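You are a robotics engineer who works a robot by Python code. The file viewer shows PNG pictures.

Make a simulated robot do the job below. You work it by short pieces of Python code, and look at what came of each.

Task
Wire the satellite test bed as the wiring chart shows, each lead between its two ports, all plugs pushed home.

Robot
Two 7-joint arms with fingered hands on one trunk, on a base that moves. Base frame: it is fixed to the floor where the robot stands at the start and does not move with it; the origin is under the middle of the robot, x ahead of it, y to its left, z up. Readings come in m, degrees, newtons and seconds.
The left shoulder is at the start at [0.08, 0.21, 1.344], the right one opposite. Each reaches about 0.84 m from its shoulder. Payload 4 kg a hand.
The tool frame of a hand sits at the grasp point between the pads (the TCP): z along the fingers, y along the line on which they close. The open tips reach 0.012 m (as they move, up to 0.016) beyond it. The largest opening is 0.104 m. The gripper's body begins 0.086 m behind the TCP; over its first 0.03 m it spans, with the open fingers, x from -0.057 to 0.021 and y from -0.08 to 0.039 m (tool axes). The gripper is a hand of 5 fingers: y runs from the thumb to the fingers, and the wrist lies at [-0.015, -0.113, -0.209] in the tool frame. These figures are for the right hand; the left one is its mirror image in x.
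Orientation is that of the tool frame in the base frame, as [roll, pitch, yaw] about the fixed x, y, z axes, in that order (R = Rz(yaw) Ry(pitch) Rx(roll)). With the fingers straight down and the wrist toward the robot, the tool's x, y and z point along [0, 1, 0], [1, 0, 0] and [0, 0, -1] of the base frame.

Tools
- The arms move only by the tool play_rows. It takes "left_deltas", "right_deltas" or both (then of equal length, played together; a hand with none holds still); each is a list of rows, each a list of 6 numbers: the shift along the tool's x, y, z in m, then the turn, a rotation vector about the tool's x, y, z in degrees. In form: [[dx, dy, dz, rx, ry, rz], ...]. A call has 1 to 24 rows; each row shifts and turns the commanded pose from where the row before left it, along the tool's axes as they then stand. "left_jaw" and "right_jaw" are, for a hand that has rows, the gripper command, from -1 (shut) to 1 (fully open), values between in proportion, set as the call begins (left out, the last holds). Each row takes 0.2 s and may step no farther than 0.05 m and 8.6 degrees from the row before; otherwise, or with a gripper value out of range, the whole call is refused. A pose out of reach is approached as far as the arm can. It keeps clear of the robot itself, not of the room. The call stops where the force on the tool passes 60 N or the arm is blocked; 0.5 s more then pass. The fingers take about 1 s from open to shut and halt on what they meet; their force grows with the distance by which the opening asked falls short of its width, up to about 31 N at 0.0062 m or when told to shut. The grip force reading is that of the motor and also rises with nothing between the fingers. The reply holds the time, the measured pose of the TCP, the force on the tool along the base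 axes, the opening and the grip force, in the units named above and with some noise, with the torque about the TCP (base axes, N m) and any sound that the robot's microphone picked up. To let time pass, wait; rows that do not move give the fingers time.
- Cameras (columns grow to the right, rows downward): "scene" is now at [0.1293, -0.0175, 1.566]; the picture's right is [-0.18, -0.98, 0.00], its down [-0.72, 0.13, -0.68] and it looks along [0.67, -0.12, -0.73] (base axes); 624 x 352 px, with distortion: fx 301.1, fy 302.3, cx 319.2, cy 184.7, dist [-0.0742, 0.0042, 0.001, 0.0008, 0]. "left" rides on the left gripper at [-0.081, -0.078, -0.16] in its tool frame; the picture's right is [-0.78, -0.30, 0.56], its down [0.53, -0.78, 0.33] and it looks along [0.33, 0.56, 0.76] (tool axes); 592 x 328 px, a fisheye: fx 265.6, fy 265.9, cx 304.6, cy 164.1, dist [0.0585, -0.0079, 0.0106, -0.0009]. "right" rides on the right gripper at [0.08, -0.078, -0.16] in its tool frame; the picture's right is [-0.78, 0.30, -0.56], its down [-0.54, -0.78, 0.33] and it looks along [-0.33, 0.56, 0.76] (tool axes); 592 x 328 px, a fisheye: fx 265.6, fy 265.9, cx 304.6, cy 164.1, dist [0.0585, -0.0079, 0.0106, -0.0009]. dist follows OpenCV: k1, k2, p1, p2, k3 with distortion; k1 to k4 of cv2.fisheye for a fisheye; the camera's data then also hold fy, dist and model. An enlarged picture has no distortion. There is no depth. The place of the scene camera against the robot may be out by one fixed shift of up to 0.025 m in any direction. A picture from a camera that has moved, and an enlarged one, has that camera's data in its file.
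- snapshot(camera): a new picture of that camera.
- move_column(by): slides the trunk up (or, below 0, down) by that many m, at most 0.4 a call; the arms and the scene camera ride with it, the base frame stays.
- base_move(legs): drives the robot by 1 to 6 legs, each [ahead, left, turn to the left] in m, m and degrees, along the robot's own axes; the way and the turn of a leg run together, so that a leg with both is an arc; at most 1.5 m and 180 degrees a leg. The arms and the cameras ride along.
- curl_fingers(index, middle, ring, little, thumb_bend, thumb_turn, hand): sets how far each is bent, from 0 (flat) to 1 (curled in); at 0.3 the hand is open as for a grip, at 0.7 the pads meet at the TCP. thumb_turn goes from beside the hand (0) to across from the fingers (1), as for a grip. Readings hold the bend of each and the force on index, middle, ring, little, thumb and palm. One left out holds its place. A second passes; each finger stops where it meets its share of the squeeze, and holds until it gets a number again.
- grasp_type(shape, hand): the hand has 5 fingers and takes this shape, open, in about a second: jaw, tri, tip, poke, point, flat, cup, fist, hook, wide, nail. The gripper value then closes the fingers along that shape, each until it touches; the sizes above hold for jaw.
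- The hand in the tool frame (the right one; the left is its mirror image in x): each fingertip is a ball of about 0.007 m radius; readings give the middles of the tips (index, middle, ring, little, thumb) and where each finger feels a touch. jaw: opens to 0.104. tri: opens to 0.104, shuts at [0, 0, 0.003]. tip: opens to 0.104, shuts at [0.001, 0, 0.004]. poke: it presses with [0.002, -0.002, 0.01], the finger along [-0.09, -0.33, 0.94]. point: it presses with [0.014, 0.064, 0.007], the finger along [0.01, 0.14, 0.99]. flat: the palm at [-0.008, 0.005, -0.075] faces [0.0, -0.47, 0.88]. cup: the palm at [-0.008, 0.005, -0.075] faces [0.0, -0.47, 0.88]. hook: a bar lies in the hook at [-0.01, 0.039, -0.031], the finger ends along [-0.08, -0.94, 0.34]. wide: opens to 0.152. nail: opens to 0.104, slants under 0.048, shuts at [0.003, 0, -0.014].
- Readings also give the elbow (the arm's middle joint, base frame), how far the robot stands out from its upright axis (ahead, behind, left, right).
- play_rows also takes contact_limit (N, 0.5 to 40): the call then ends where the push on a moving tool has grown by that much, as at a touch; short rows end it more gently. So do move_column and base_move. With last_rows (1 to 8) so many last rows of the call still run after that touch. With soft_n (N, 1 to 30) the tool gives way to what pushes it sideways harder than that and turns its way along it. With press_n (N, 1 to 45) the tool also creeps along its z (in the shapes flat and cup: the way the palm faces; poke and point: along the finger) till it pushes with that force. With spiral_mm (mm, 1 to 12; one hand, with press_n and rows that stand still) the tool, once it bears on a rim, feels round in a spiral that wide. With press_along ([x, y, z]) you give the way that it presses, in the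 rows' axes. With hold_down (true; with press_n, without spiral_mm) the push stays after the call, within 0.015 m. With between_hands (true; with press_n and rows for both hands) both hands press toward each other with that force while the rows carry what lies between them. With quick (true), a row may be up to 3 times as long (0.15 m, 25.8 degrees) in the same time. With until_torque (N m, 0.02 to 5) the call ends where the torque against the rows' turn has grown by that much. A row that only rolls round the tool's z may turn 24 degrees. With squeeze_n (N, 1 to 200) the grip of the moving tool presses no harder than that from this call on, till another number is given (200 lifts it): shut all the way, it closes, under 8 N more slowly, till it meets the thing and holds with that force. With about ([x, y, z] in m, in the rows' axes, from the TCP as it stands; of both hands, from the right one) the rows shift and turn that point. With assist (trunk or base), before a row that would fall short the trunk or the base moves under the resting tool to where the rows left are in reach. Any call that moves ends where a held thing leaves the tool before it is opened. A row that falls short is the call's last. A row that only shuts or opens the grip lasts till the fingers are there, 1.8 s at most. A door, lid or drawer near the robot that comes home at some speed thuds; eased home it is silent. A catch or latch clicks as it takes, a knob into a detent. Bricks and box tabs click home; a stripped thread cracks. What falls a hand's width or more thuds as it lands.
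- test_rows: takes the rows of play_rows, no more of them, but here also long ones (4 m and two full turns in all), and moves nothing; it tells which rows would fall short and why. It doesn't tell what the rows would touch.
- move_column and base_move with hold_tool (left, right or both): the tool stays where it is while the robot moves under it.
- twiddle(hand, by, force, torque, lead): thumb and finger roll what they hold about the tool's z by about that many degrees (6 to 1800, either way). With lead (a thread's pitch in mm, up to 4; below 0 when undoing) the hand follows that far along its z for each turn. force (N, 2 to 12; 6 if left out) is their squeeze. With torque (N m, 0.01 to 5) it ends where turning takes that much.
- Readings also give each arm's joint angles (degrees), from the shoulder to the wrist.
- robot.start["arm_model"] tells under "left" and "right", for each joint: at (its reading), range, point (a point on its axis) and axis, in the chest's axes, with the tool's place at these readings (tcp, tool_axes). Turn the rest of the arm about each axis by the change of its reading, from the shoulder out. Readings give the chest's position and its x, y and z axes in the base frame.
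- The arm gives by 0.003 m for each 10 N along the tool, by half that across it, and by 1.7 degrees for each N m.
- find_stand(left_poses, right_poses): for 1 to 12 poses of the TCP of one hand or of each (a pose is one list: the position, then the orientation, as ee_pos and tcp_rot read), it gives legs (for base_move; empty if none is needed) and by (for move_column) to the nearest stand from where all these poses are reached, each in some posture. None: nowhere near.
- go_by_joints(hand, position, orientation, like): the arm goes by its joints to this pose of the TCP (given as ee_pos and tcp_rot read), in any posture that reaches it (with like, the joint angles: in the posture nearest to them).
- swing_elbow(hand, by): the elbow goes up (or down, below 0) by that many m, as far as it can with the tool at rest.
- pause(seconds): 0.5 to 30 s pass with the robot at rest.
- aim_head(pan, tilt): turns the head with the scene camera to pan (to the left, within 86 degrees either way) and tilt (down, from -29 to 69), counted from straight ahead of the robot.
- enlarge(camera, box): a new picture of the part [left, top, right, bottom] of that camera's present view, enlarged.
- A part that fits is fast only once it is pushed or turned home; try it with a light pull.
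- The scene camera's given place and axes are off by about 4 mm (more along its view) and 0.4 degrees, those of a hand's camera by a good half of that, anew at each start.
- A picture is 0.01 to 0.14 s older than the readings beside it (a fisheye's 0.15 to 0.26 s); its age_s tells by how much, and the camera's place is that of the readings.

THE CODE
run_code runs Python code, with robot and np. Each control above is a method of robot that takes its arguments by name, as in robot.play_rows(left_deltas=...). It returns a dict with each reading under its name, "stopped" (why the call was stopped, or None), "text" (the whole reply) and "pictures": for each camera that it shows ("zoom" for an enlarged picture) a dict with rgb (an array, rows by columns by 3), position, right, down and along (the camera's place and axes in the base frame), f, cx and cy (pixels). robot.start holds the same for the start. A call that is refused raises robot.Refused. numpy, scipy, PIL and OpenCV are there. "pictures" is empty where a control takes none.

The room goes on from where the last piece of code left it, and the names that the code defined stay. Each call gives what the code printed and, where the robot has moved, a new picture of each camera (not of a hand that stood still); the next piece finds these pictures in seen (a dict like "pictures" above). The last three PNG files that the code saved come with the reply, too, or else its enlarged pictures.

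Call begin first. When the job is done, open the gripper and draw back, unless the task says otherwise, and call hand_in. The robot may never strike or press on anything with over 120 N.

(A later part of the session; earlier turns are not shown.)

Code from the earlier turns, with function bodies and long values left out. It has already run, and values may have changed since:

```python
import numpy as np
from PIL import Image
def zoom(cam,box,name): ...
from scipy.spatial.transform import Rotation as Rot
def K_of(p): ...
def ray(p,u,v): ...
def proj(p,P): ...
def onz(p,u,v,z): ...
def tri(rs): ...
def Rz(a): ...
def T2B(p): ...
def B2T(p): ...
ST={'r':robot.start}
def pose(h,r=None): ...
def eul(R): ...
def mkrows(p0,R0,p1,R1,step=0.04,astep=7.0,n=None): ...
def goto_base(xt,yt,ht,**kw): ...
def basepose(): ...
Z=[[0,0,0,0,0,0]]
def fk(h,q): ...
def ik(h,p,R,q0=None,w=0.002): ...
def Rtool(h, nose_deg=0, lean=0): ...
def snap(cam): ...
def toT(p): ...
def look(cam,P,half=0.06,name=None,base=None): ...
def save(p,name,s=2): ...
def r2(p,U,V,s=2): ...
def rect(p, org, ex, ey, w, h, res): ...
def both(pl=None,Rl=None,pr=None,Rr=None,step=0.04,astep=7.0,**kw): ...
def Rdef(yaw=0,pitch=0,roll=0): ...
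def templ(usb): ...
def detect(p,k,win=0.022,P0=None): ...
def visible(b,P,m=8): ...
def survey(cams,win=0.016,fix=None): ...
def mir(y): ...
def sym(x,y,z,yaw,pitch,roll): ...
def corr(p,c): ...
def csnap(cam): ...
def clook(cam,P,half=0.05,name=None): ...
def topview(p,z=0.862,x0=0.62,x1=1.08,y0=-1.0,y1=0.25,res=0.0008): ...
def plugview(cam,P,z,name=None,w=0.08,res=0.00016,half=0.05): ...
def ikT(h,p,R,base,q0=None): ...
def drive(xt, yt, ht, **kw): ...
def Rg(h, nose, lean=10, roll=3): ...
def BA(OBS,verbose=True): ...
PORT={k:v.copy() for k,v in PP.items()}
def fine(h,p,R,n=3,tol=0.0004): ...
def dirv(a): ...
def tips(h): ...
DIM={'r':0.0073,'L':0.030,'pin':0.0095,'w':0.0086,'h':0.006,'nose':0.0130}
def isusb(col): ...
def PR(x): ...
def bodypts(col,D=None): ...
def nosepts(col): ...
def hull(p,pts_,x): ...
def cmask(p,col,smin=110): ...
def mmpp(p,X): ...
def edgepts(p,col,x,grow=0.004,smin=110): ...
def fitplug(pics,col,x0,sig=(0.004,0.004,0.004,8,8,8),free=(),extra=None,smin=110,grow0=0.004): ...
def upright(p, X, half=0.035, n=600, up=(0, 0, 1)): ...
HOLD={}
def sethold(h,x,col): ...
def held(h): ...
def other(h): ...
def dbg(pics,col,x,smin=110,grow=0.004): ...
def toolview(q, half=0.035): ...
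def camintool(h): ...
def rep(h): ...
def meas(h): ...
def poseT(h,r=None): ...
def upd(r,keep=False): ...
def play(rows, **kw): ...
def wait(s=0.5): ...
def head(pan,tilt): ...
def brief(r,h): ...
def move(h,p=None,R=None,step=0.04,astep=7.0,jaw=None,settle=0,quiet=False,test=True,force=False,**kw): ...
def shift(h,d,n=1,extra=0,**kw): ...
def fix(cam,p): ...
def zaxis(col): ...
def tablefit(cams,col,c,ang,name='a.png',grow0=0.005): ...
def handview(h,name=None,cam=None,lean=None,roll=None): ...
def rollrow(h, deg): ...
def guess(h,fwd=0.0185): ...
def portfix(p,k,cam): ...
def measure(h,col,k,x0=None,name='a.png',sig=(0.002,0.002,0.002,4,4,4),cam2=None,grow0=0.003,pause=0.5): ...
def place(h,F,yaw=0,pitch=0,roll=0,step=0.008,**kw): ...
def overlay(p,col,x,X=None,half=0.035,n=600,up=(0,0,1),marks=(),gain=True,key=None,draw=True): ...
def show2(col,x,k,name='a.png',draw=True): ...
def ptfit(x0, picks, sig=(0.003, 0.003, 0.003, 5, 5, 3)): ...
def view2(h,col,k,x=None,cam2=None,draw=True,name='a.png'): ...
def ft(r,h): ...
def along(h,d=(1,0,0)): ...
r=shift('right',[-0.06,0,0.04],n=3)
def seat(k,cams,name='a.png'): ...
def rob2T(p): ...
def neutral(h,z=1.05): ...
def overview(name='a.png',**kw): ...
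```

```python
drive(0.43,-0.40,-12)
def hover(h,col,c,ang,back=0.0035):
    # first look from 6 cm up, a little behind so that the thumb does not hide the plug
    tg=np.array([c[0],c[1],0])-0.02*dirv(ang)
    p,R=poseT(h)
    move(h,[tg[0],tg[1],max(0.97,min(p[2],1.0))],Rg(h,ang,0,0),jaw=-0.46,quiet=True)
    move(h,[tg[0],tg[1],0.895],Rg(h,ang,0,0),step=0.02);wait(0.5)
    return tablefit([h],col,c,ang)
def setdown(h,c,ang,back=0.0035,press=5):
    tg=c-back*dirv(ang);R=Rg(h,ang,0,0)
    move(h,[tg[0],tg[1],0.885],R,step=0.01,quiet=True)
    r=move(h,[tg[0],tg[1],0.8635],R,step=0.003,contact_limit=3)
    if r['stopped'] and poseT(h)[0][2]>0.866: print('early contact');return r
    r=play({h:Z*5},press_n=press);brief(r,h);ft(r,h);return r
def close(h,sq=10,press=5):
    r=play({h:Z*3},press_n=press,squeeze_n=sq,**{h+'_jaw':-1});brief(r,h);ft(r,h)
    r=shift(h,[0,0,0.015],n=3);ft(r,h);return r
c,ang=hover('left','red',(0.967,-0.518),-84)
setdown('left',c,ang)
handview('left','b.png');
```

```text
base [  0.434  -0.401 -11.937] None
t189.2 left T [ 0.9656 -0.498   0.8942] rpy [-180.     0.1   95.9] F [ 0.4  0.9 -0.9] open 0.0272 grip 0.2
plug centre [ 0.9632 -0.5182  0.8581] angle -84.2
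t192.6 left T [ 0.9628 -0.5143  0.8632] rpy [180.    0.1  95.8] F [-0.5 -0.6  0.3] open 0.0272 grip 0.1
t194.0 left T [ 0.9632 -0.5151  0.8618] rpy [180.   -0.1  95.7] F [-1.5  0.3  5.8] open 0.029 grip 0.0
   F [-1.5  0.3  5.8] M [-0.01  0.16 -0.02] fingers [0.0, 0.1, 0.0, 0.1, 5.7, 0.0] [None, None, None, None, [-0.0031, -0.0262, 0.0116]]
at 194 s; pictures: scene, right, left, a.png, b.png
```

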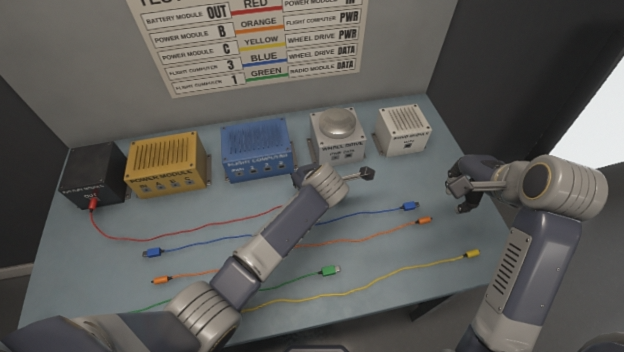

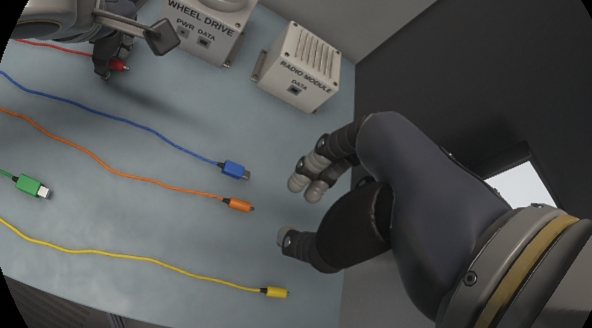

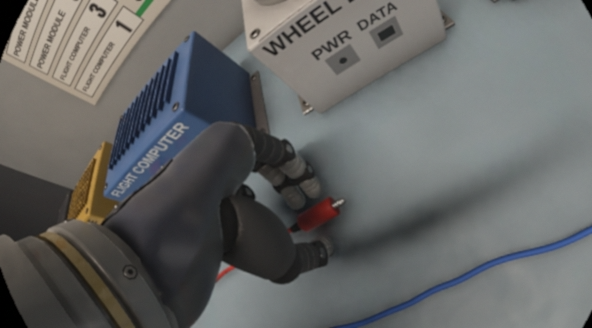

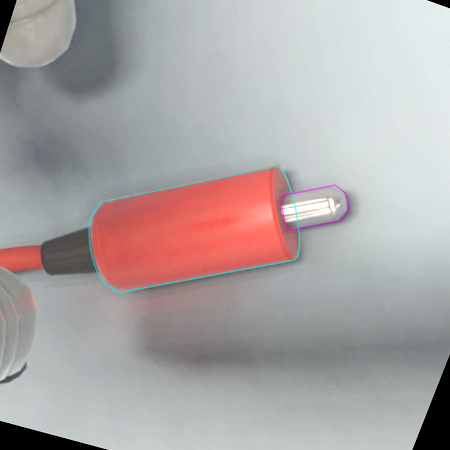

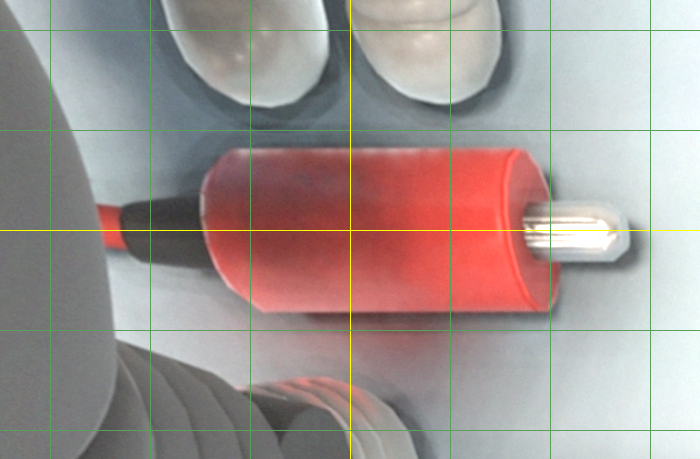

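```python
def level(h,press=5):
    for i in range(5):
        f=ST['r'][h+'_finger forces'];a_=f[0]+f[1];t=f[4]
        if a_>0.8 and t>0.6: break
        d=0.8 if t>a_ else -0.8
        r=play({h:[[0,0,0,d,0,0]]+Z*2},press_n=press);print(d,r[h+'_finger forces'])
    brief(ST['r'],h)
level('left')
p,R=poseT('left');GR={'left':Rot.from_matrix(Rg('left',ang,0,0).T@R).as_rotvec(degrees=True)};print(GR)
def close(h,col,ang,sq=10,press=5,lift=0.015):
    r=play({h:Z*3},press_n=press,squeeze_n=sq,**{h+'_jaw':-1});brief(r,h);ft(r,h)
    p,R=poseT(h)
    wait(0.5)
    c2,a2=tablefit([h],col,(p+0.0035*dirv(ang))[:2],ang,name='b.png',grow0=0.003)
    sethold(h,np.r_[c2+0.015*dirv(a2),a2,0,0],col);print('hold',HOLD[h][0])
    r=shift(h,[0,0,lift],n=3);ft(r,h);return r
close('left','red',ang)
shift('left',[0,0,0.04],n=2)
wait(0.5);handview('left','a.png');
```

```text
0.8 [2.4, 0.1, 0.0, 0.0, 2.7, 0.0]
t194.8 left T [ 0.9626 -0.5142  0.8606] rpy [-179.3   -0.1   95.8] F [0.  0.7 5.2] open 0.0288 grip 0.0
{'left': array([ 0.7   ,  0.0997, -0.0433])}
t195.9 left T [ 0.9628 -0.5147  0.8621] rpy [-179.2   -0.1   95.8] F [0.1 0.2 4.1] open 0.0071 grip 5.9
   F [0.1 0.2 4.1] M [-0.    0.06  0.02] fingers [2.3, 1.2, 0.1, 0.0, 5.5, 0.1] [[-0.0079, 0.0076, 0.0069], [0.008, 0.0055, 0.0034], None, None, [-0.0025, -0.0139, 0.008]]
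plug centre [ 0.962  -0.5166  0.8581] angle -81.2
hold [-0.0168 -0.0001  0.004 ]
t197.7 left T [ 0.9614 -0.5135  0.8737] rpy [-179.2   -0.2   95.8] F [ 0.5  0.9 -0.1] open 0.0098 grip 10.2
   F [ 0.5  0.9 -0.1] M [-0.02 -0.02  0.  ] fingers [4.5, 4.7, 0.1, 0.1, 9.2, 0.0] [[-0.009, 0.0062, 0.0043], [0.0091, 0.0052, 0.0041], None, None, [0.0004, -0.0092, 0.0035]]
t198.5 left T [ 0.9623 -0.5141  0.9146] rpy [-179.3   -0.2   95.8] F [ 0.1 -0.1 -0.5] open 0.0097 grip 9.9
at 199 s; pictures: scene, left, b.png, a.png
```

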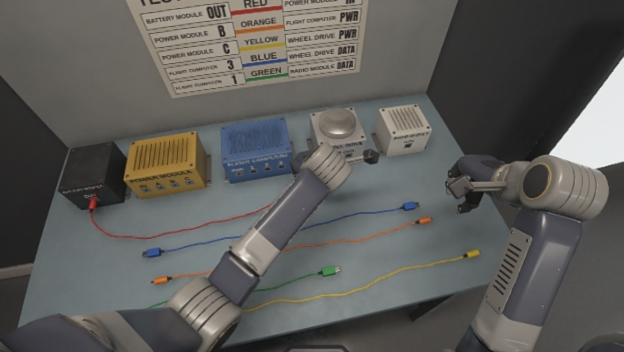

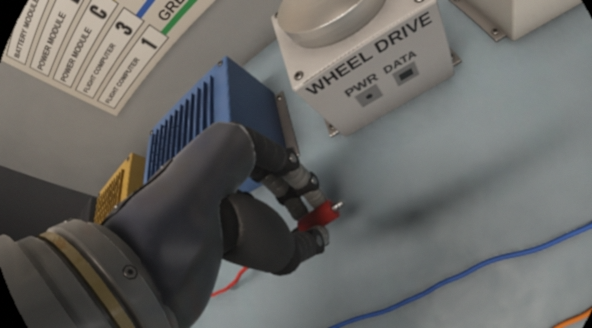

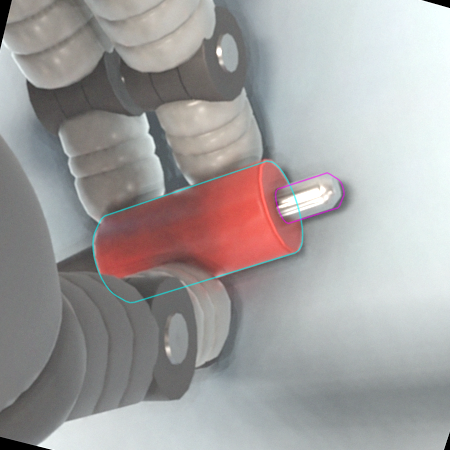

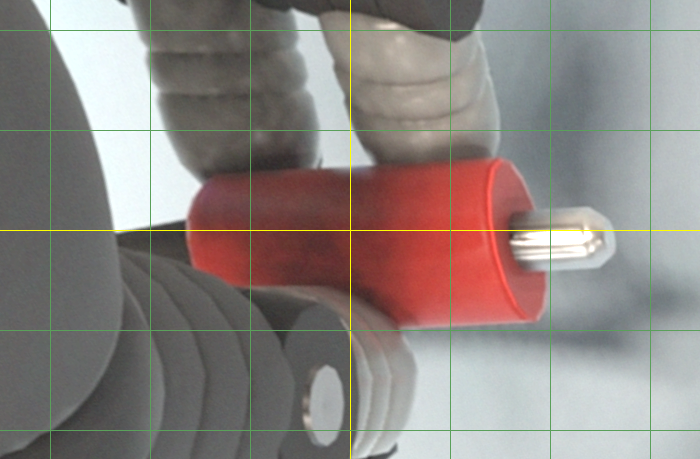

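```python
move('left',[0.97,-0.45,1.02],Rg('left',-70,0,0),step=0.03)
move('left',[0.975,-0.25,1.08],Rg('left',-45,0,0),step=0.03)
head(20,55)
wait(0.5)
move('right',[0.86,-0.55,1.05],Rdef(35,25))
wait(0.5)
Image.fromarray(snap('right')['rgb']).resize((1184,656),Image.BICUBIC).save('a.png')
```

```text
t200.4 left T [ 0.9694 -0.4494  1.02  ] rpy [-179.9    0.1  110.1] F [ 1.  -0.5 -0.7] open 0.0097 grip 10.1
t202.3 left T [ 0.9749 -0.2495  1.0802] rpy [180.   -0.1 134.9] F [-0.1  0.7  0.2] open 0.0077 grip 10.4
t206.8 right T [ 0.8597 -0.5503  1.0498] rpy [155.    0.1 125.1] F [-0.5 -0.  -0.6] open 0.0249 grip 0.2
at 207 s; pictures: scene, right, left, a.png
```

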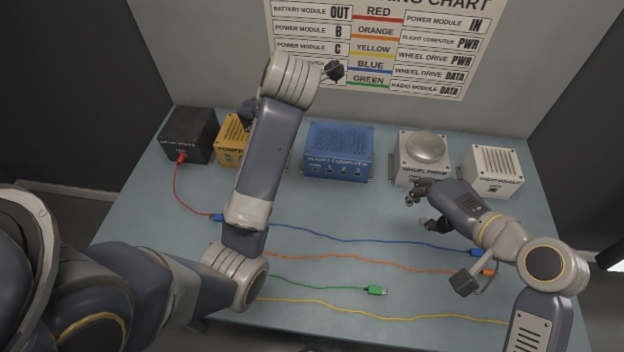

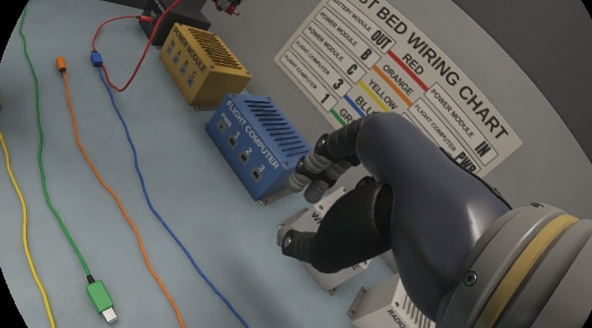

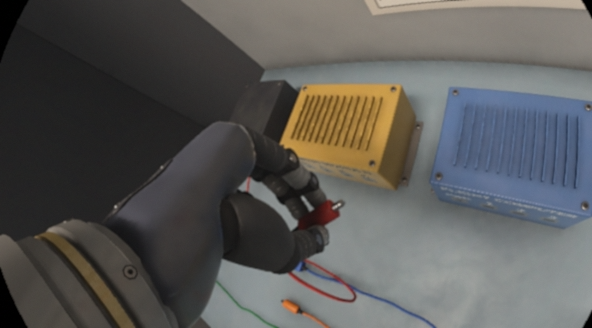

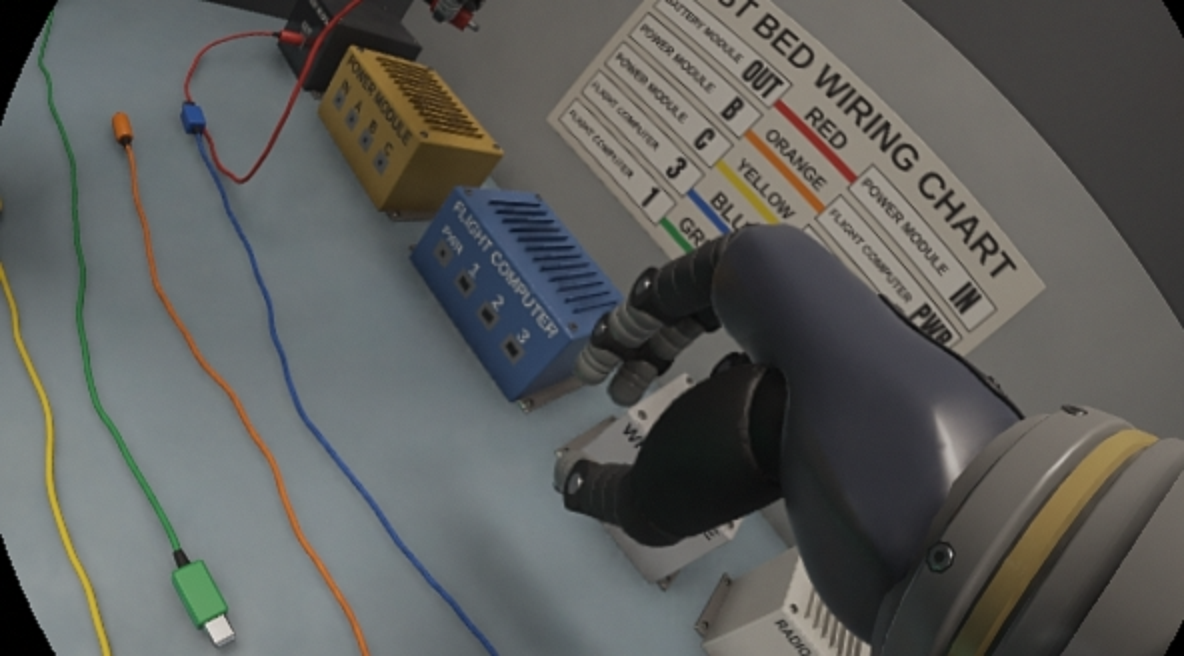

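```python
move('left',[0.97,-0.2,1.16],Rg('left',-45,0,0),step=0.03)
drive(0.42,-0.12,-12)
move('left',[0.96,0.17,1.10],Rg('left',-45,0,0),step=0.02)
head(25,55);wait(0.5)
Image.fromarray(snap('right')['rgb']).resize((1184,656),Image.BICUBIC).save('a.png')
```

```text
t208.5 left T [ 0.9707 -0.1997  1.1603] rpy [-179.9   -0.   134.9] F [-0.9  0.1 -0.4] open 0.0096 grip 9.7
base [  0.415  -0.118 -12.017] None
t213.1 left T [0.96   0.1705 1.1   ] rpy [179.9   0.1 135.1] F [ 0.3 -0.1  0.1] open 0.0096 grip 9.5
at 215 s; pictures: scene, right, left, a.png
```

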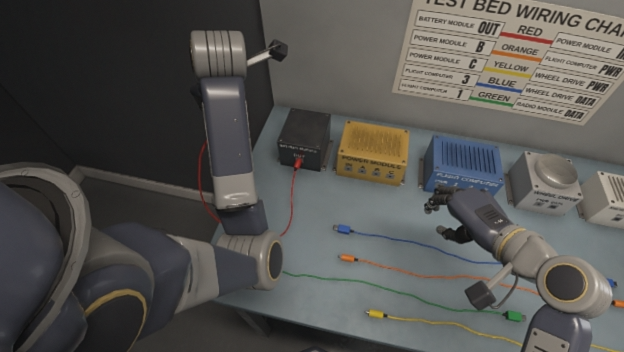

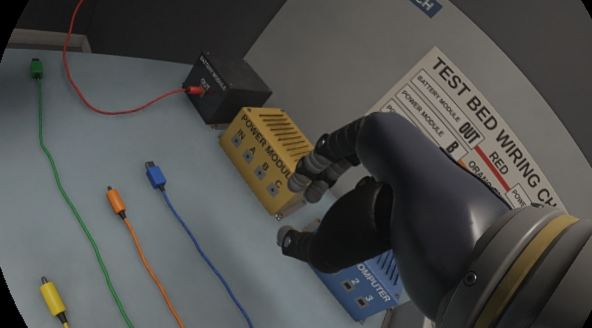

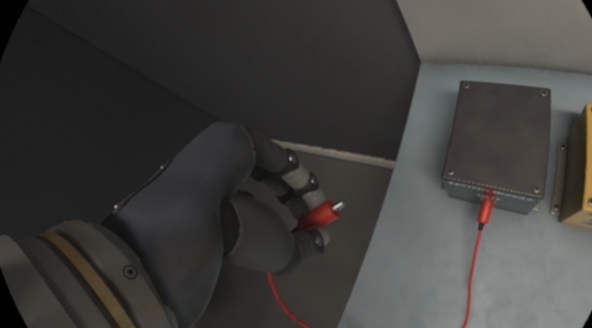

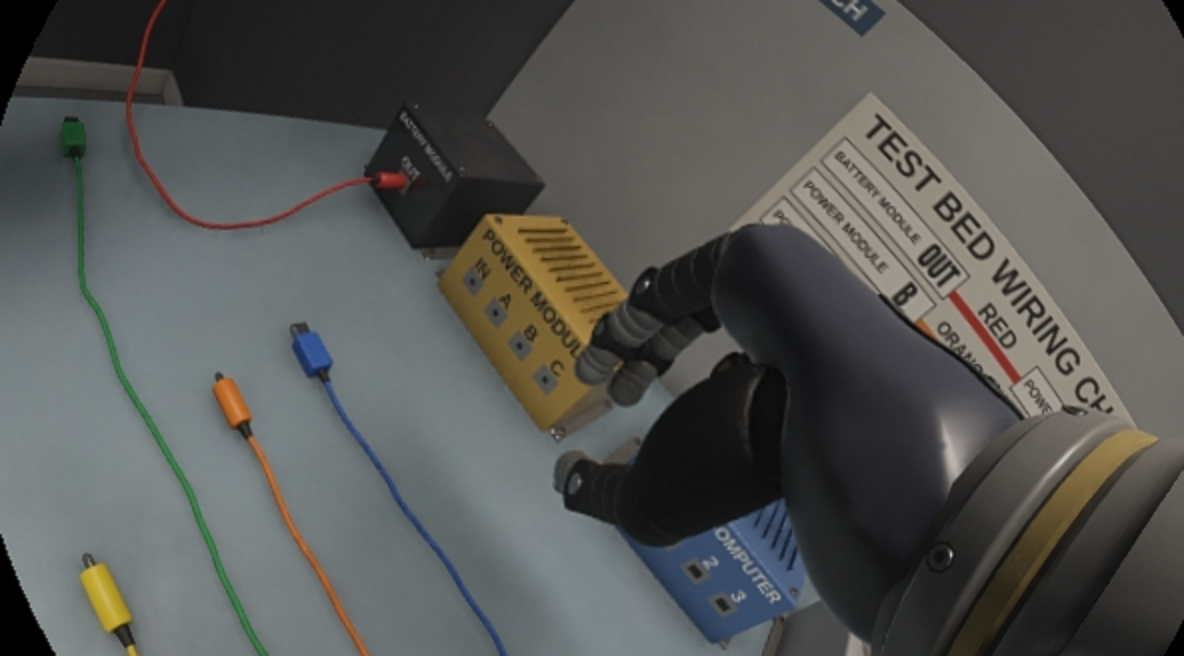

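```python
move('left',[0.97,0.13,0.99],Rg('left',-45,0,0),step=0.02)
drive(0.43,-0.33,-12)
move('left',[0.985,-0.08,0.92],Rg('left',0,0,0),step=0.02,astep=6)
place('left',PORT['IN']-[0.030,0,0])
def sidecam(h2,k,dy=0.27,z=0.945,yaw=35,pitch=42,x=0.97):
    s=1 if h2=='left' else -1
    move(h2,[x,PORT[k][1]+s*dy,z],Rdef(-s*yaw,pitch),jaw=-0.46)
sidecam('right','IN')
view2('left','red','IN')
print(ST['ab'][1]['position'],ST['r']['left_joint angles'],ST['r']['right_joint angles'])
```

```text
t216.4 left T [0.9695 0.1295 0.9899] rpy [180.   -0.1 134.9] F [0.1 0.1 0.3] open 0.0097 grip 9.6
base [  0.434  -0.329 -12.023] None
t220.6 left T [ 0.9843 -0.0799  0.9194] rpy [-179.9   -0.1 -180. ] F [-0.1  0.2  0. ] open 0.0095 grip 10.0
t221.9 left T [ 1.0028 -0.0784  0.8942] rpy [-179.3    0.   176.9] F [0.7 0.8 0.5] open 0.0095 grip 9.5
held [ 1.0196 -0.0795  0.8902 -0.0552  0.123   0.0536]
t223.5 right T [ 0.9696 -0.3498  0.9451] rpy [138.   -0.1 125.1] F [ 0.4 -0.   0. ] open 0.0282 grip 0.1
port IN not seen, no cache 0.85
[ 0.7889 -0.3808  1.0128] [-8.4, 30.9, 24.3, 63.5, -48.3, -89.1, 85.5] [-9.6, 10.1, -15.9, 72.9, 81.8, -22.3, -82.6]
at 224 s; pictures: scene, right, left, a.png
```

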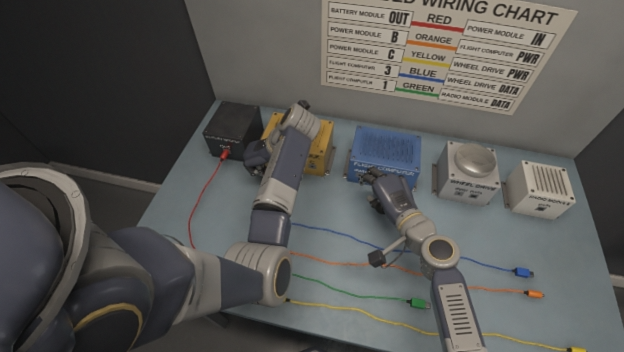

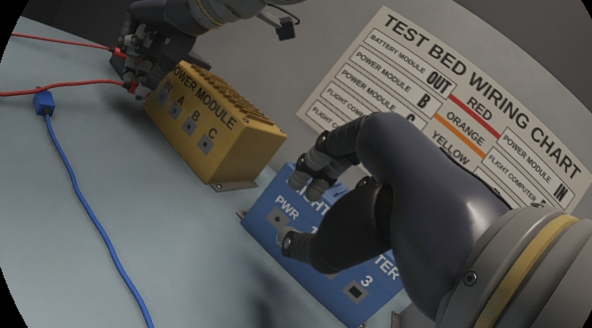

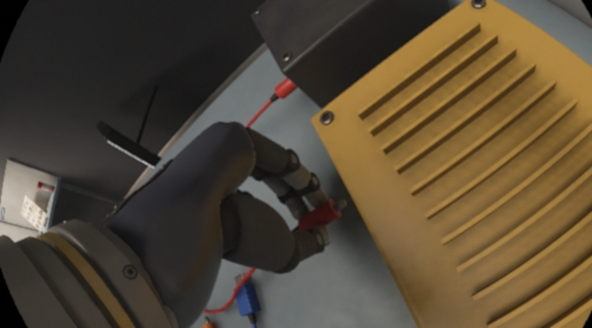

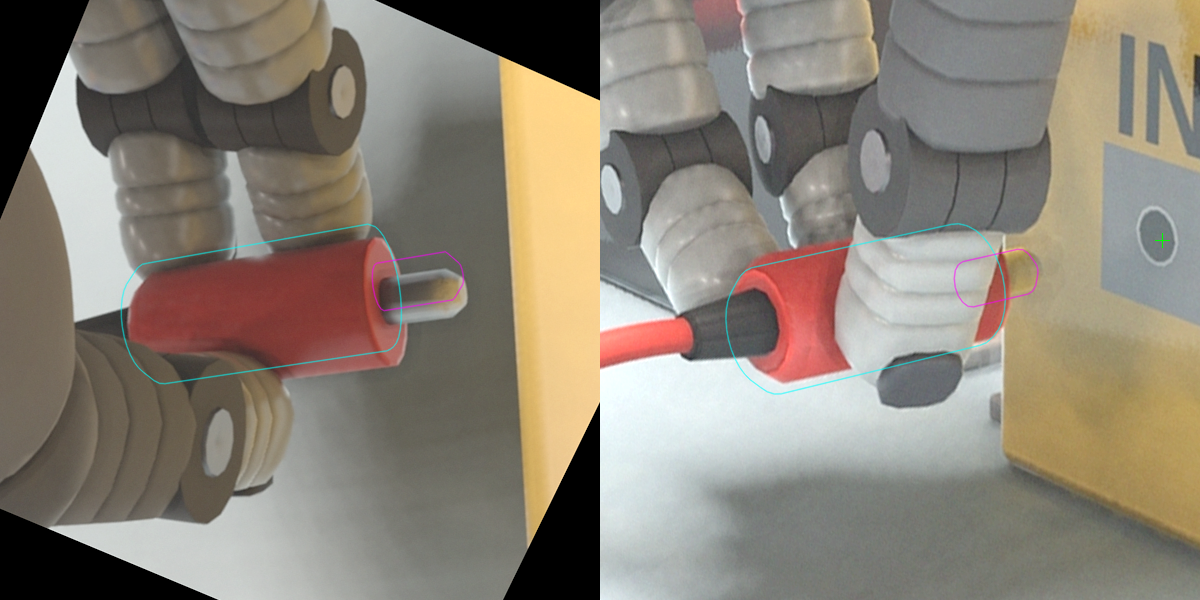

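```python
def sh(picks,d): return [(m,(U+d[0],V+d[1]) if U>=600 else (U,V)) for m,(U,V) in picks]
x=ptfit(held('left'),sh([(9.5,(459,293)),(0,(384,302)),(-30.3,(148,322)),(9.5,(1034,268)),(-30.3,(765,322)),(-40,(690,336))],(6,5)))
print(x,(x[:3]-PORT['IN'])*1000)
sethold('left',x,'red')
def approach(h,k,col,off=(0,0),gap=0.006):
    n=DIM['nose'] if isusb(col) else DIM['pin']
    place(h,PORT[k]+[-n-gap,off[0],off[1]],step=0.005,contact_limit=4)
    r=shift(h,[gap+0.004,0,0],n=10,contact_limit=2.5);ft(r,h)
    print('depth of the tip (mm)',round((held(h)[0]+n-PORT[k][0])*1000,1))
    return r
approach('left','IN','red')
view2('left','red','IN')
```

```text
resid mm [ 0.7 -0.4  0.1 -0.3 -0.3  0.9  0.7 -0.  -0.7 -0.1 -0.5 -0.1]
[ 1.0202 -0.0813  0.8904 -1.5486 -1.2555  0.0536] [-29.2117  -1.5519   0.1103]
t225.1 left T [ 1.0163 -0.0771  0.8939] rpy [-179.4    1.2  178.5] F [-0.7  0.9  0.8] open 0.0074 grip 10.3
held [ 1.0339 -0.0796  0.8905  0.0117 -0.1018  0.1268]
STOPPED: stopped in row 10 (left hand): the force on the tool changed by as much as was asked; the commanded pose now lies on the row's line, as far along as the tool got
t227.7 left T [ 1.0246 -0.0773  0.8944] rpy [-179.5    1.1  178.5] F [-1.1  0.1 -0.6] open 0.0099 grip 10.2
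   F [-1.1  0.1 -0.6] M [ 0.    0.01 -0.02] fingers [3.7, 5.3, 0.0, 0.0, 10.1, 0.1] [[-0.0105, 0.0052, 0.0039], [0.0093, 0.0066, 0.0038], None, None, [0.0003, -0.0091, 0.0032]]
depth of the tip (mm) 2.3
port IN not seen, no cache 0.32
at 228 s; pictures: scene, left, a.png
```

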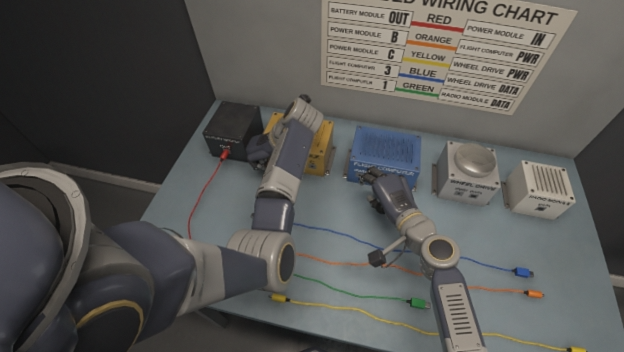

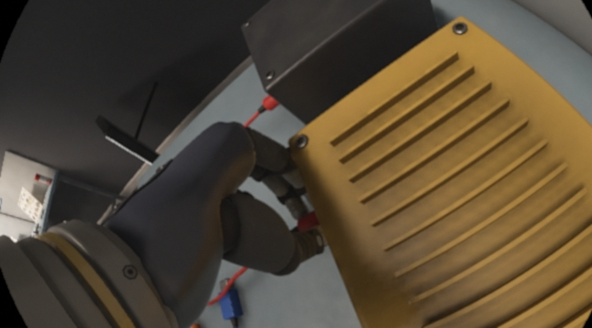

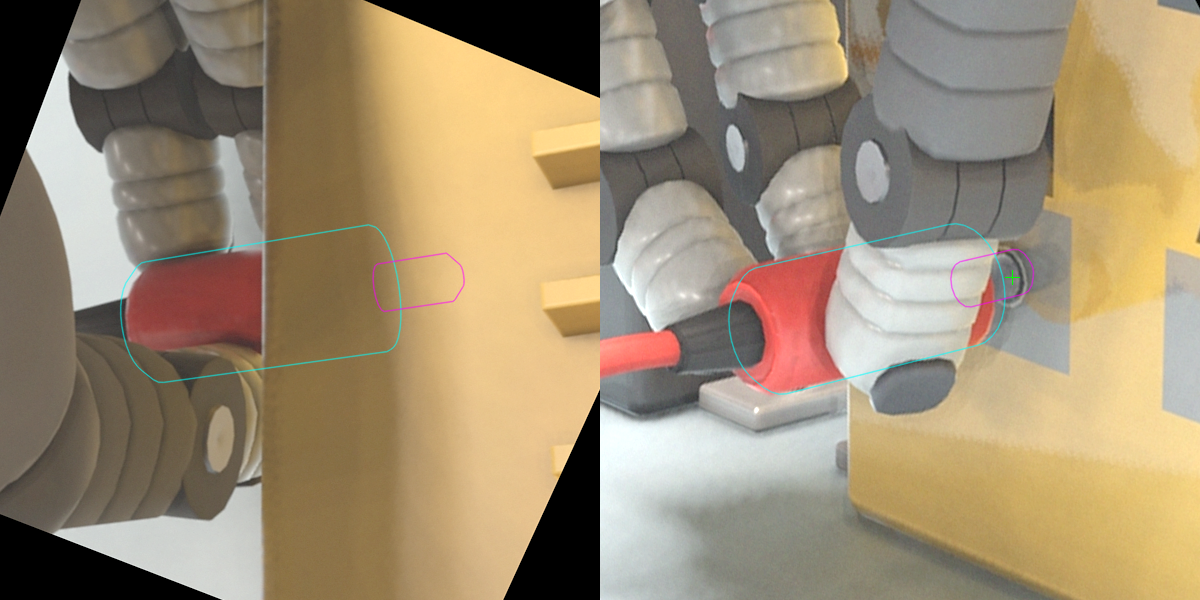

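```python
def pushhome(h,k,col,sq=18,F=15,n=6):
    r=play({h:Z*2},squeeze_n=sq,**{h+'_jaw':-1})
    r=play({h:Z*n},press_n=F,press_along=along(h));brief(r,h);ft(r,h)
    print('gap to the face (mm)',round((PORT[k][0]-held(h)[0])*1000,1),r.get('heard'));return r
r=pushhome('left','IN','red')
view2('left','red','IN')
```

```text
t230.3 left T [ 1.0303 -0.0757  0.8939] rpy [-179.6    0.4  178.7] F [-11.9  -0.3   2. ] open 0.0079 grip 17.9
   F [-11.9  -0.3   2. ] M [ 0.03  0.02 -0.04] fingers [6.5, 9.3, 0.0, 0.0, 17.3, 0.0] [[-0.0075, 0.0055, 0.0032], [0.0078, 0.0059, 0.0037], None, None, [0.0019, -0.0084, 0.0031]]
gap to the face (mm) 1.6 None
port IN not seen, no cache 0.37
at 231 s; pictures: scene, left, a.png
```

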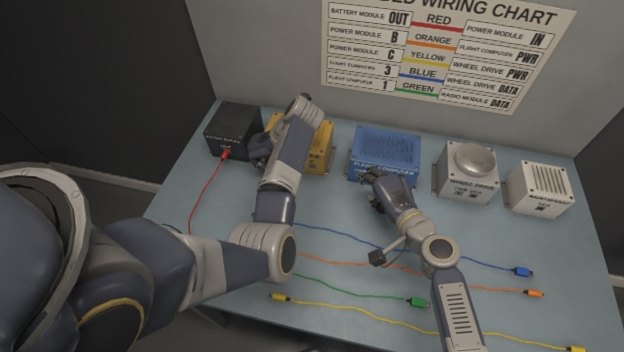

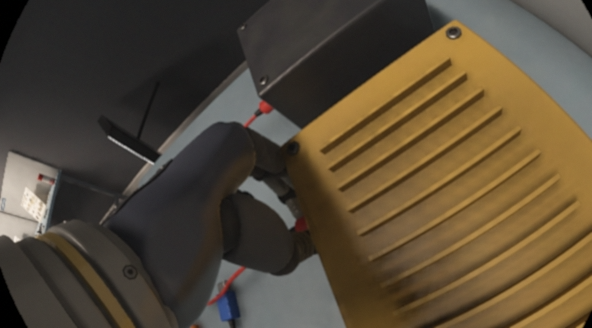

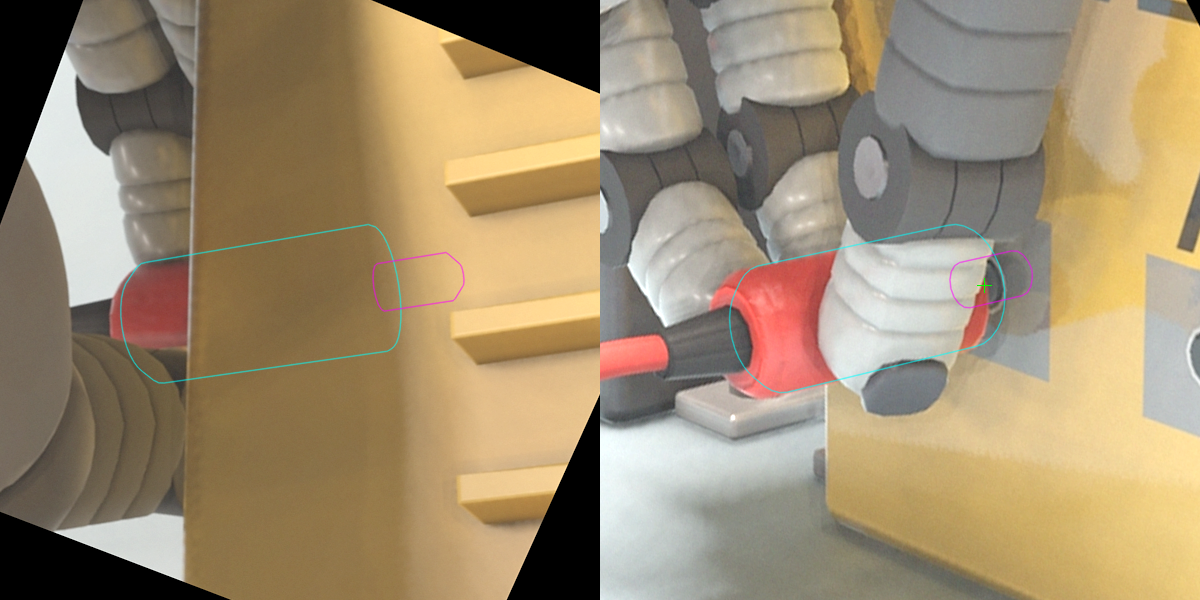

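```python
r=pushhome('left','IN','red',sq=26,F=20,n=6)
view2('left','red','IN')
```

```text
t232.9 left T [ 1.0345 -0.0761  0.8937] rpy [-179.5    1.3  179.4] F [-16.8  -1.8   1.3] open 0.0075 grip 25.9
   F [-16.8  -1.8   1.3] M [-0.02 -0.54  0.3 ] fingers [24.0, 13.5, 0.1, 0.0, 27.2, 0.1] [[-0.0175, 0.0281, -0.0407], [0.0119, 0.0065, 0.0039], None, None, [0.0045, -0.0097, 0.0033]]
gap to the face (mm) -2.7 None
port IN not seen, no cache 0.0
at 233 s; pictures: scene, left, a.png
```

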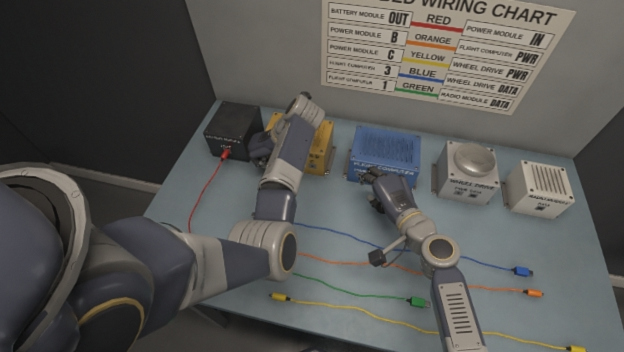

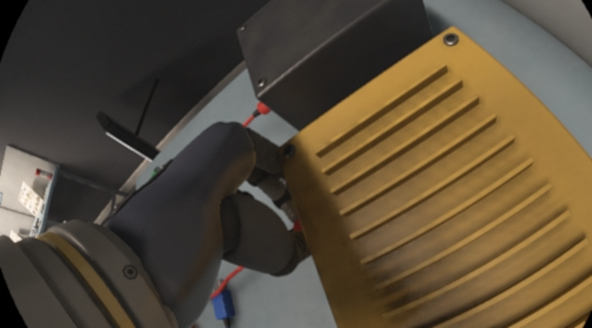

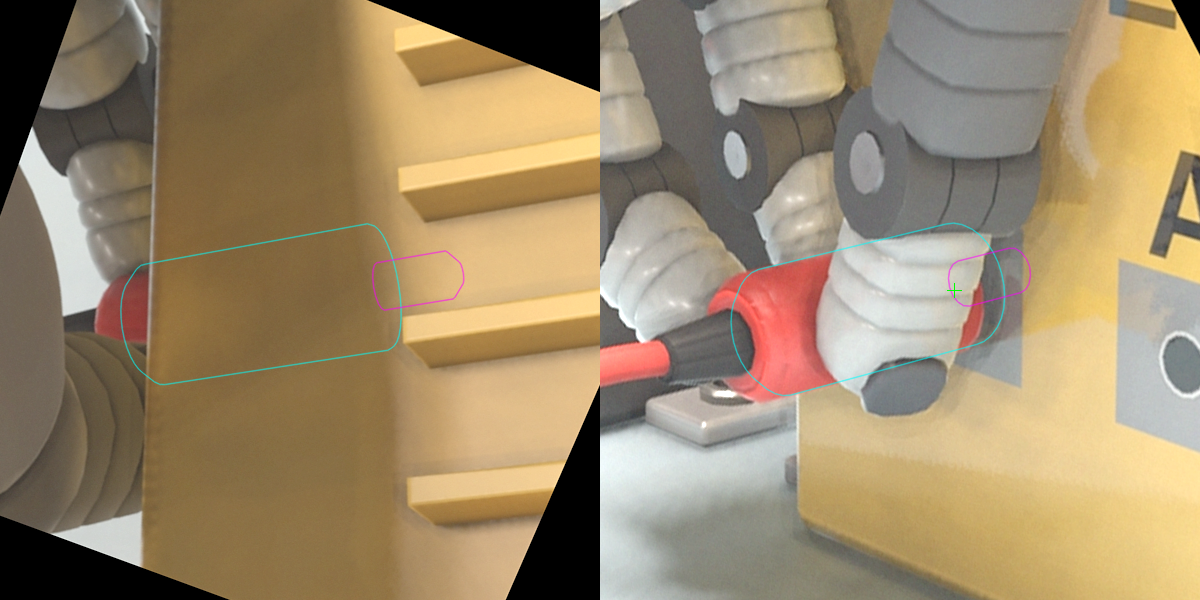

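```python
def release(h,back=0.003,jaw=-0.52,away=True):
    r=shift(h,[-back,0,0],n=2,extra=1);ft(r,h)
    r=play({h:Z*3},**{h+'_jaw':jaw});ft(r,h)
    if away:
        r=shift(h,[-0.008,0,0.022],n=3,contact_limit=6)
        r=shift(h,[-0.055,0,0.03],n=3)
        wait(0.5)
release('left',back=0.004)
seat('IN',['left','right'])
```

```text
t234.1 left T [ 1.0343 -0.0764  0.8943] rpy [-179.4    1.5  179.1] F [-11.9  -2.3   1.3] open 0.0075 grip 26.3
   F [-11.9  -2.3   1.3] M [-0.06 -0.41  0.26] fingers [21.4, 13.4, 0.0, 0.1, 27.3, 0.0] [[-0.0072, 0.0049, 0.0034], [0.0125, 0.0059, 0.0028], None, None, [0.0029, -0.0088, 0.0026]]
   F [-1.2  0.7 -0.2] M [ 0.01 -0.    0.03] fingers [0.5, 0.0, 0.1, 0.1, 0.1, 0.1] [[-0.0179, 0.0291, -0.0131], None, None, None, None]
t238.6 left T [ 1.0307 -0.0768  0.9161] rpy [-179.2    1.2  178.5] F [ 1.   0.1 -0.4] open 0.0254 grip 0.0
t239.7 left T [ 0.9757 -0.0772  0.9465] rpy [-179.2    1.3  178.5] F [-0.6 -0.1  0.9] open 0.025 grip 0.0
at 240 s; pictures: scene, left, a.png
```

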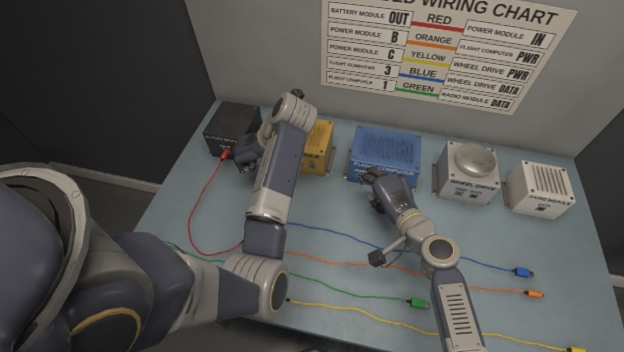

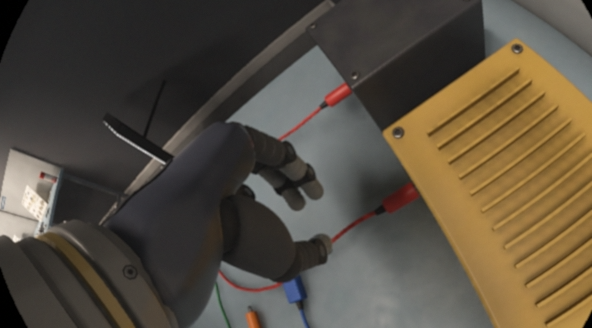

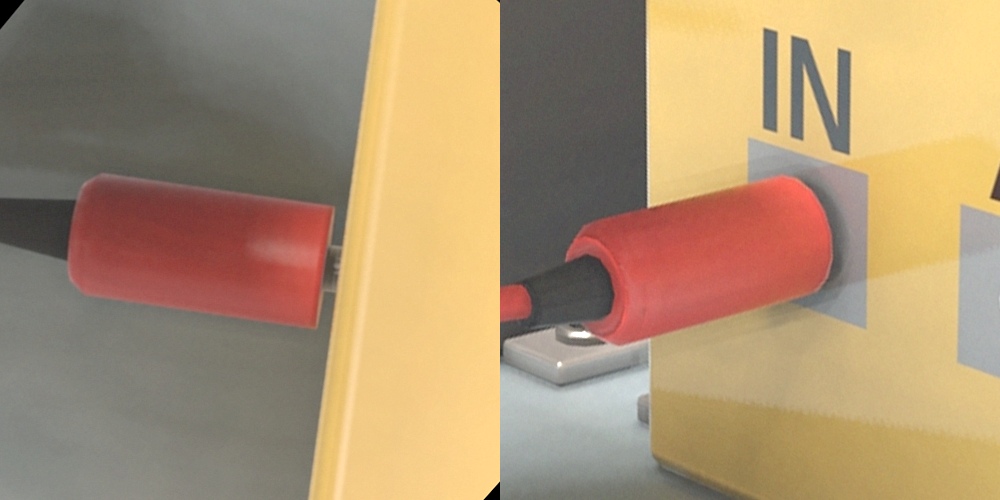

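```python
def regrip(h,k,col,gap,F=20,sq=24,lean=8,back=0.0195):
    s=1 if h=='left' else -1
    tg=PORT[k]+[-gap-back,s*0.0015,0.0035];R=Rg(h,0,lean,0)
    move(h,tg+[-0.006,0,0.028],R,step=0.02,quiet=True)
    r=move(h,tg+[0,0,0.012],R,step=0.004,contact_limit=4,quiet=True)
    r=move(h,tg,R,step=0.004,contact_limit=4)
    if r['stopped']: return r
    r=play({h:Z*3},squeeze_n=sq,**{h+'_jaw':-1});ft(r,h)
    r=play({h:Z*8},press_n=F,press_along=along(h));brief(r,h);ft(r,h);return r
r=regrip('left','IN','red',0.0023)
```

```text
t243.4 left T [ 1.0277 -0.0782  0.894 ] rpy [ 179.9    8.1 -180. ] F [ 0.3 -0.3 -0.1] open 0.025 grip 0.0
   F [-0.  -0.7  1. ] M [-0.01  0.01  0.  ] fingers [11.5, 8.8, 0.0, 0.0, 21.7, 0.0] [[-0.0079, 0.0057, 0.0038], [0.0082, 0.0065, 0.0026], None, None, [0.0002, -0.008, 0.0026]]
SOUND heard snap
t247.1 left T [ 1.0319 -0.0756  0.8926] rpy [-179.8    7.  -179.6] F [-18.6  -0.2   2.1] open 0.0091 grip 24.3
   F [-18.6  -0.2   2.1] M [-0.   -0.01  0.06] fingers [9.9, 14.0, 0.0, 0.0, 23.9, 0.0] [[-0.0074, 0.0047, 0.003], [0.0096, 0.0073, 0.0037], None, None, [0.0032, -0.0077, 0.0017]]
at 247 s; pictures: scene, left
```

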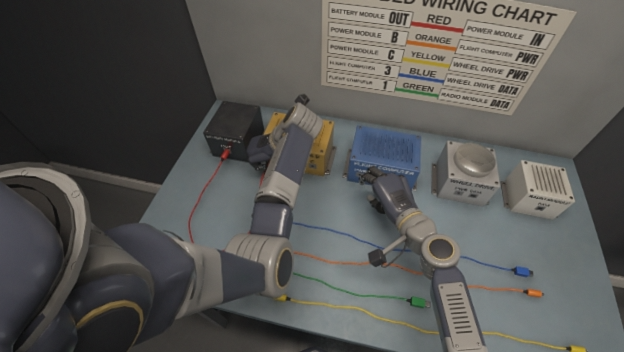

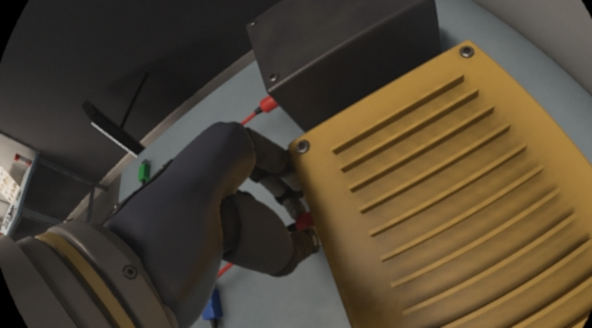

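```python
def release(h,jaw=-0.52,away=True):
    for i in range(3):
        f=-B2T(ST['r'][h+'_force'])[0]
        if f<4: break
        r=shift(h,[-min(0.00027*f,0.006),0,0],n=2,extra=2)
    r=play({h:Z*3},**{h+'_jaw':jaw});ft(r,h)
    if away:
        r=shift(h,[-0.008,0,0.022],n=3,contact_limit=6)
        r=shift(h,[-0.055,0,0.03],n=3)
        wait(0.5)
release('left')
seat('IN',['left','right'],'b.png')
def wide(h,z=1.08):
    s=1 if h=='left' else -1
    p,R=poseT(h)
    if p[2]<0.98: move(h,[min(p[0],0.97),p[1],1.0],quiet=True)
    return move(h,rob2T([0.38,s*0.47,z]),Rdef(basepose()[2]+s*15),quiet=True)
wide('left');wide('right')
drive(0.40,-0.33,0);head(0,58)
overview()
```

```text
t247.9 left T [ 1.031  -0.0756  0.8922] rpy [-180.     7.4 -179.6] F [-12.7   1.5   2.1] open 0.009 grip 24.5
t248.8 left T [ 1.0311 -0.0766  0.8921] rpy [-180.     7.8 -179.7] F [-7.   2.6  0.9] open 0.009 grip 23.8
t249.7 left T [ 1.0298 -0.0767  0.8923] rpy [-179.9    7.9 -179.6] F [-2.7  1.8 -0.6] open 0.0089 grip 24.6
   F [0.5 0.5 0.3] M [-0.01 -0.02 -0.01] fingers [0.0, 0.0, 0.0, 0.0, 0.0, 0.0] None
t252.8 left T [ 1.0241 -0.0785  0.9154] rpy [180.    8.2 179.9] F [ 0.4  1.  -0.3] open 0.0237 grip 0.1
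t253.8 left T [ 0.9694 -0.078   0.9454] rpy [180.    8.2 179.8] F [-0.2 -0.  -0.3] open 0.0237 grip 0.0
base [ 0.405 -0.332 -0.095] None
at 266 s; pictures: scene, right, left, b.png, a.png
```

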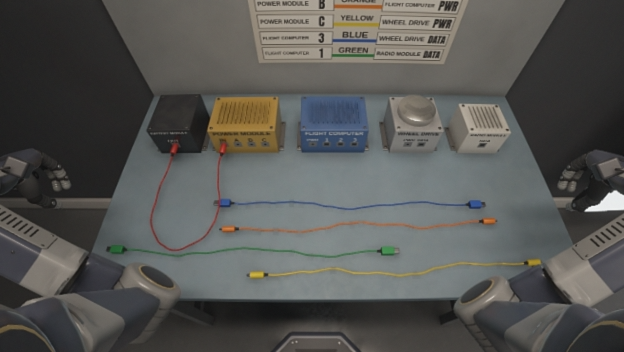

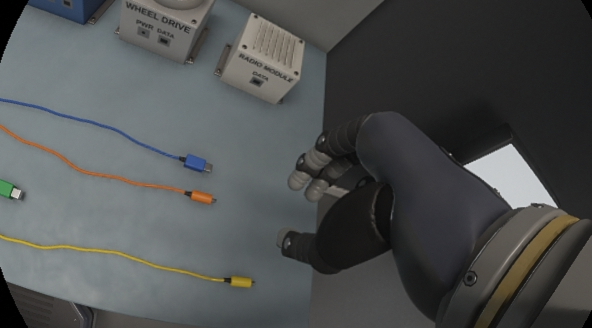

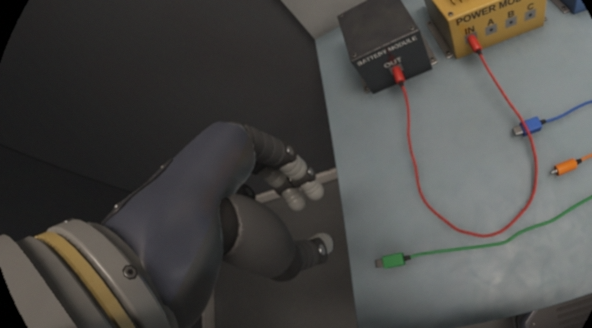

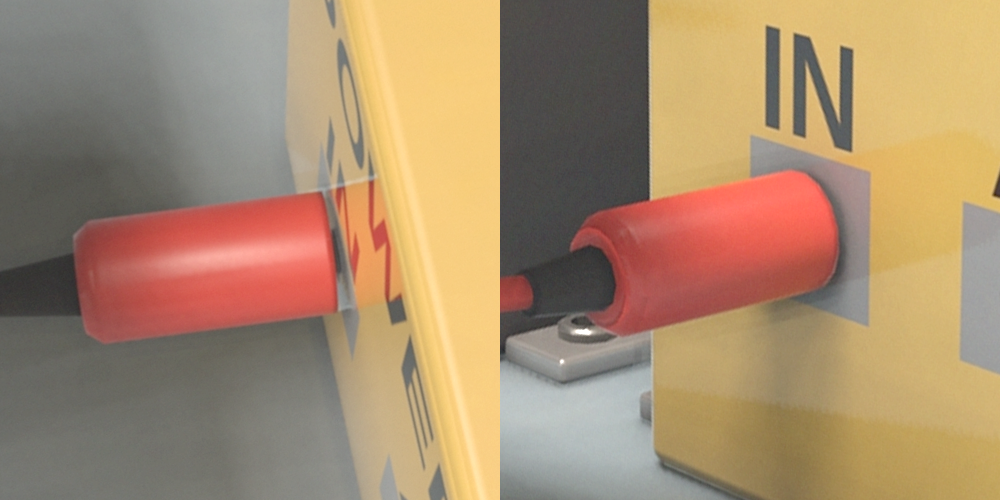

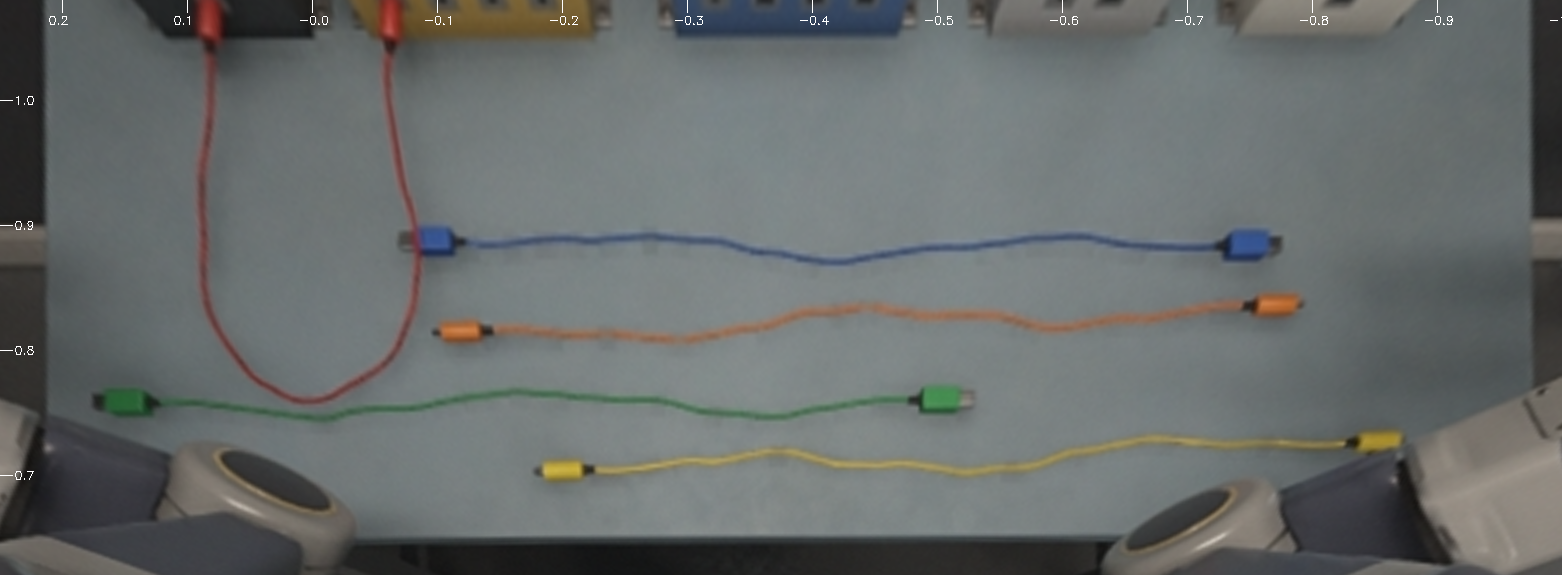

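```python
neutral('left');neutral('right')
drive(0.37,-0.33,0);drive(0.37,-0.86,-18)
head(30,55)
c,ang=hover('left','blue',(0.885,-0.748),-90)
p=clook('left',c+0.015*dirv(ang),0.025,'b.png')
```

```text
t268.6 left T [ 0.8256 -0.0616  1.0495] rpy [-179.8    0.    90. ] F [-0.4  0.1 -0.3] open 0.0237 grip 0.1
t270.4 right T [ 0.8245 -0.6018  1.0499] rpy [179.9   0.1  89.8] F [0.6 0.7 0. ] open 0.0282 grip 0.1
base [ 0.365 -0.332 -0.09 ] None
base [  0.368  -0.855 -18.233] None
t280.6 left T [ 0.8845 -0.7289  0.8948] rpy [-180.     0.1   89.9] F [-0.4  0.2 -0.1] open 0.027 grip 0.1
plug centre [ 0.8803 -0.7447  0.8567] angle -90.3
at 281 s; pictures: scene, right, left, a.png, b.png
```

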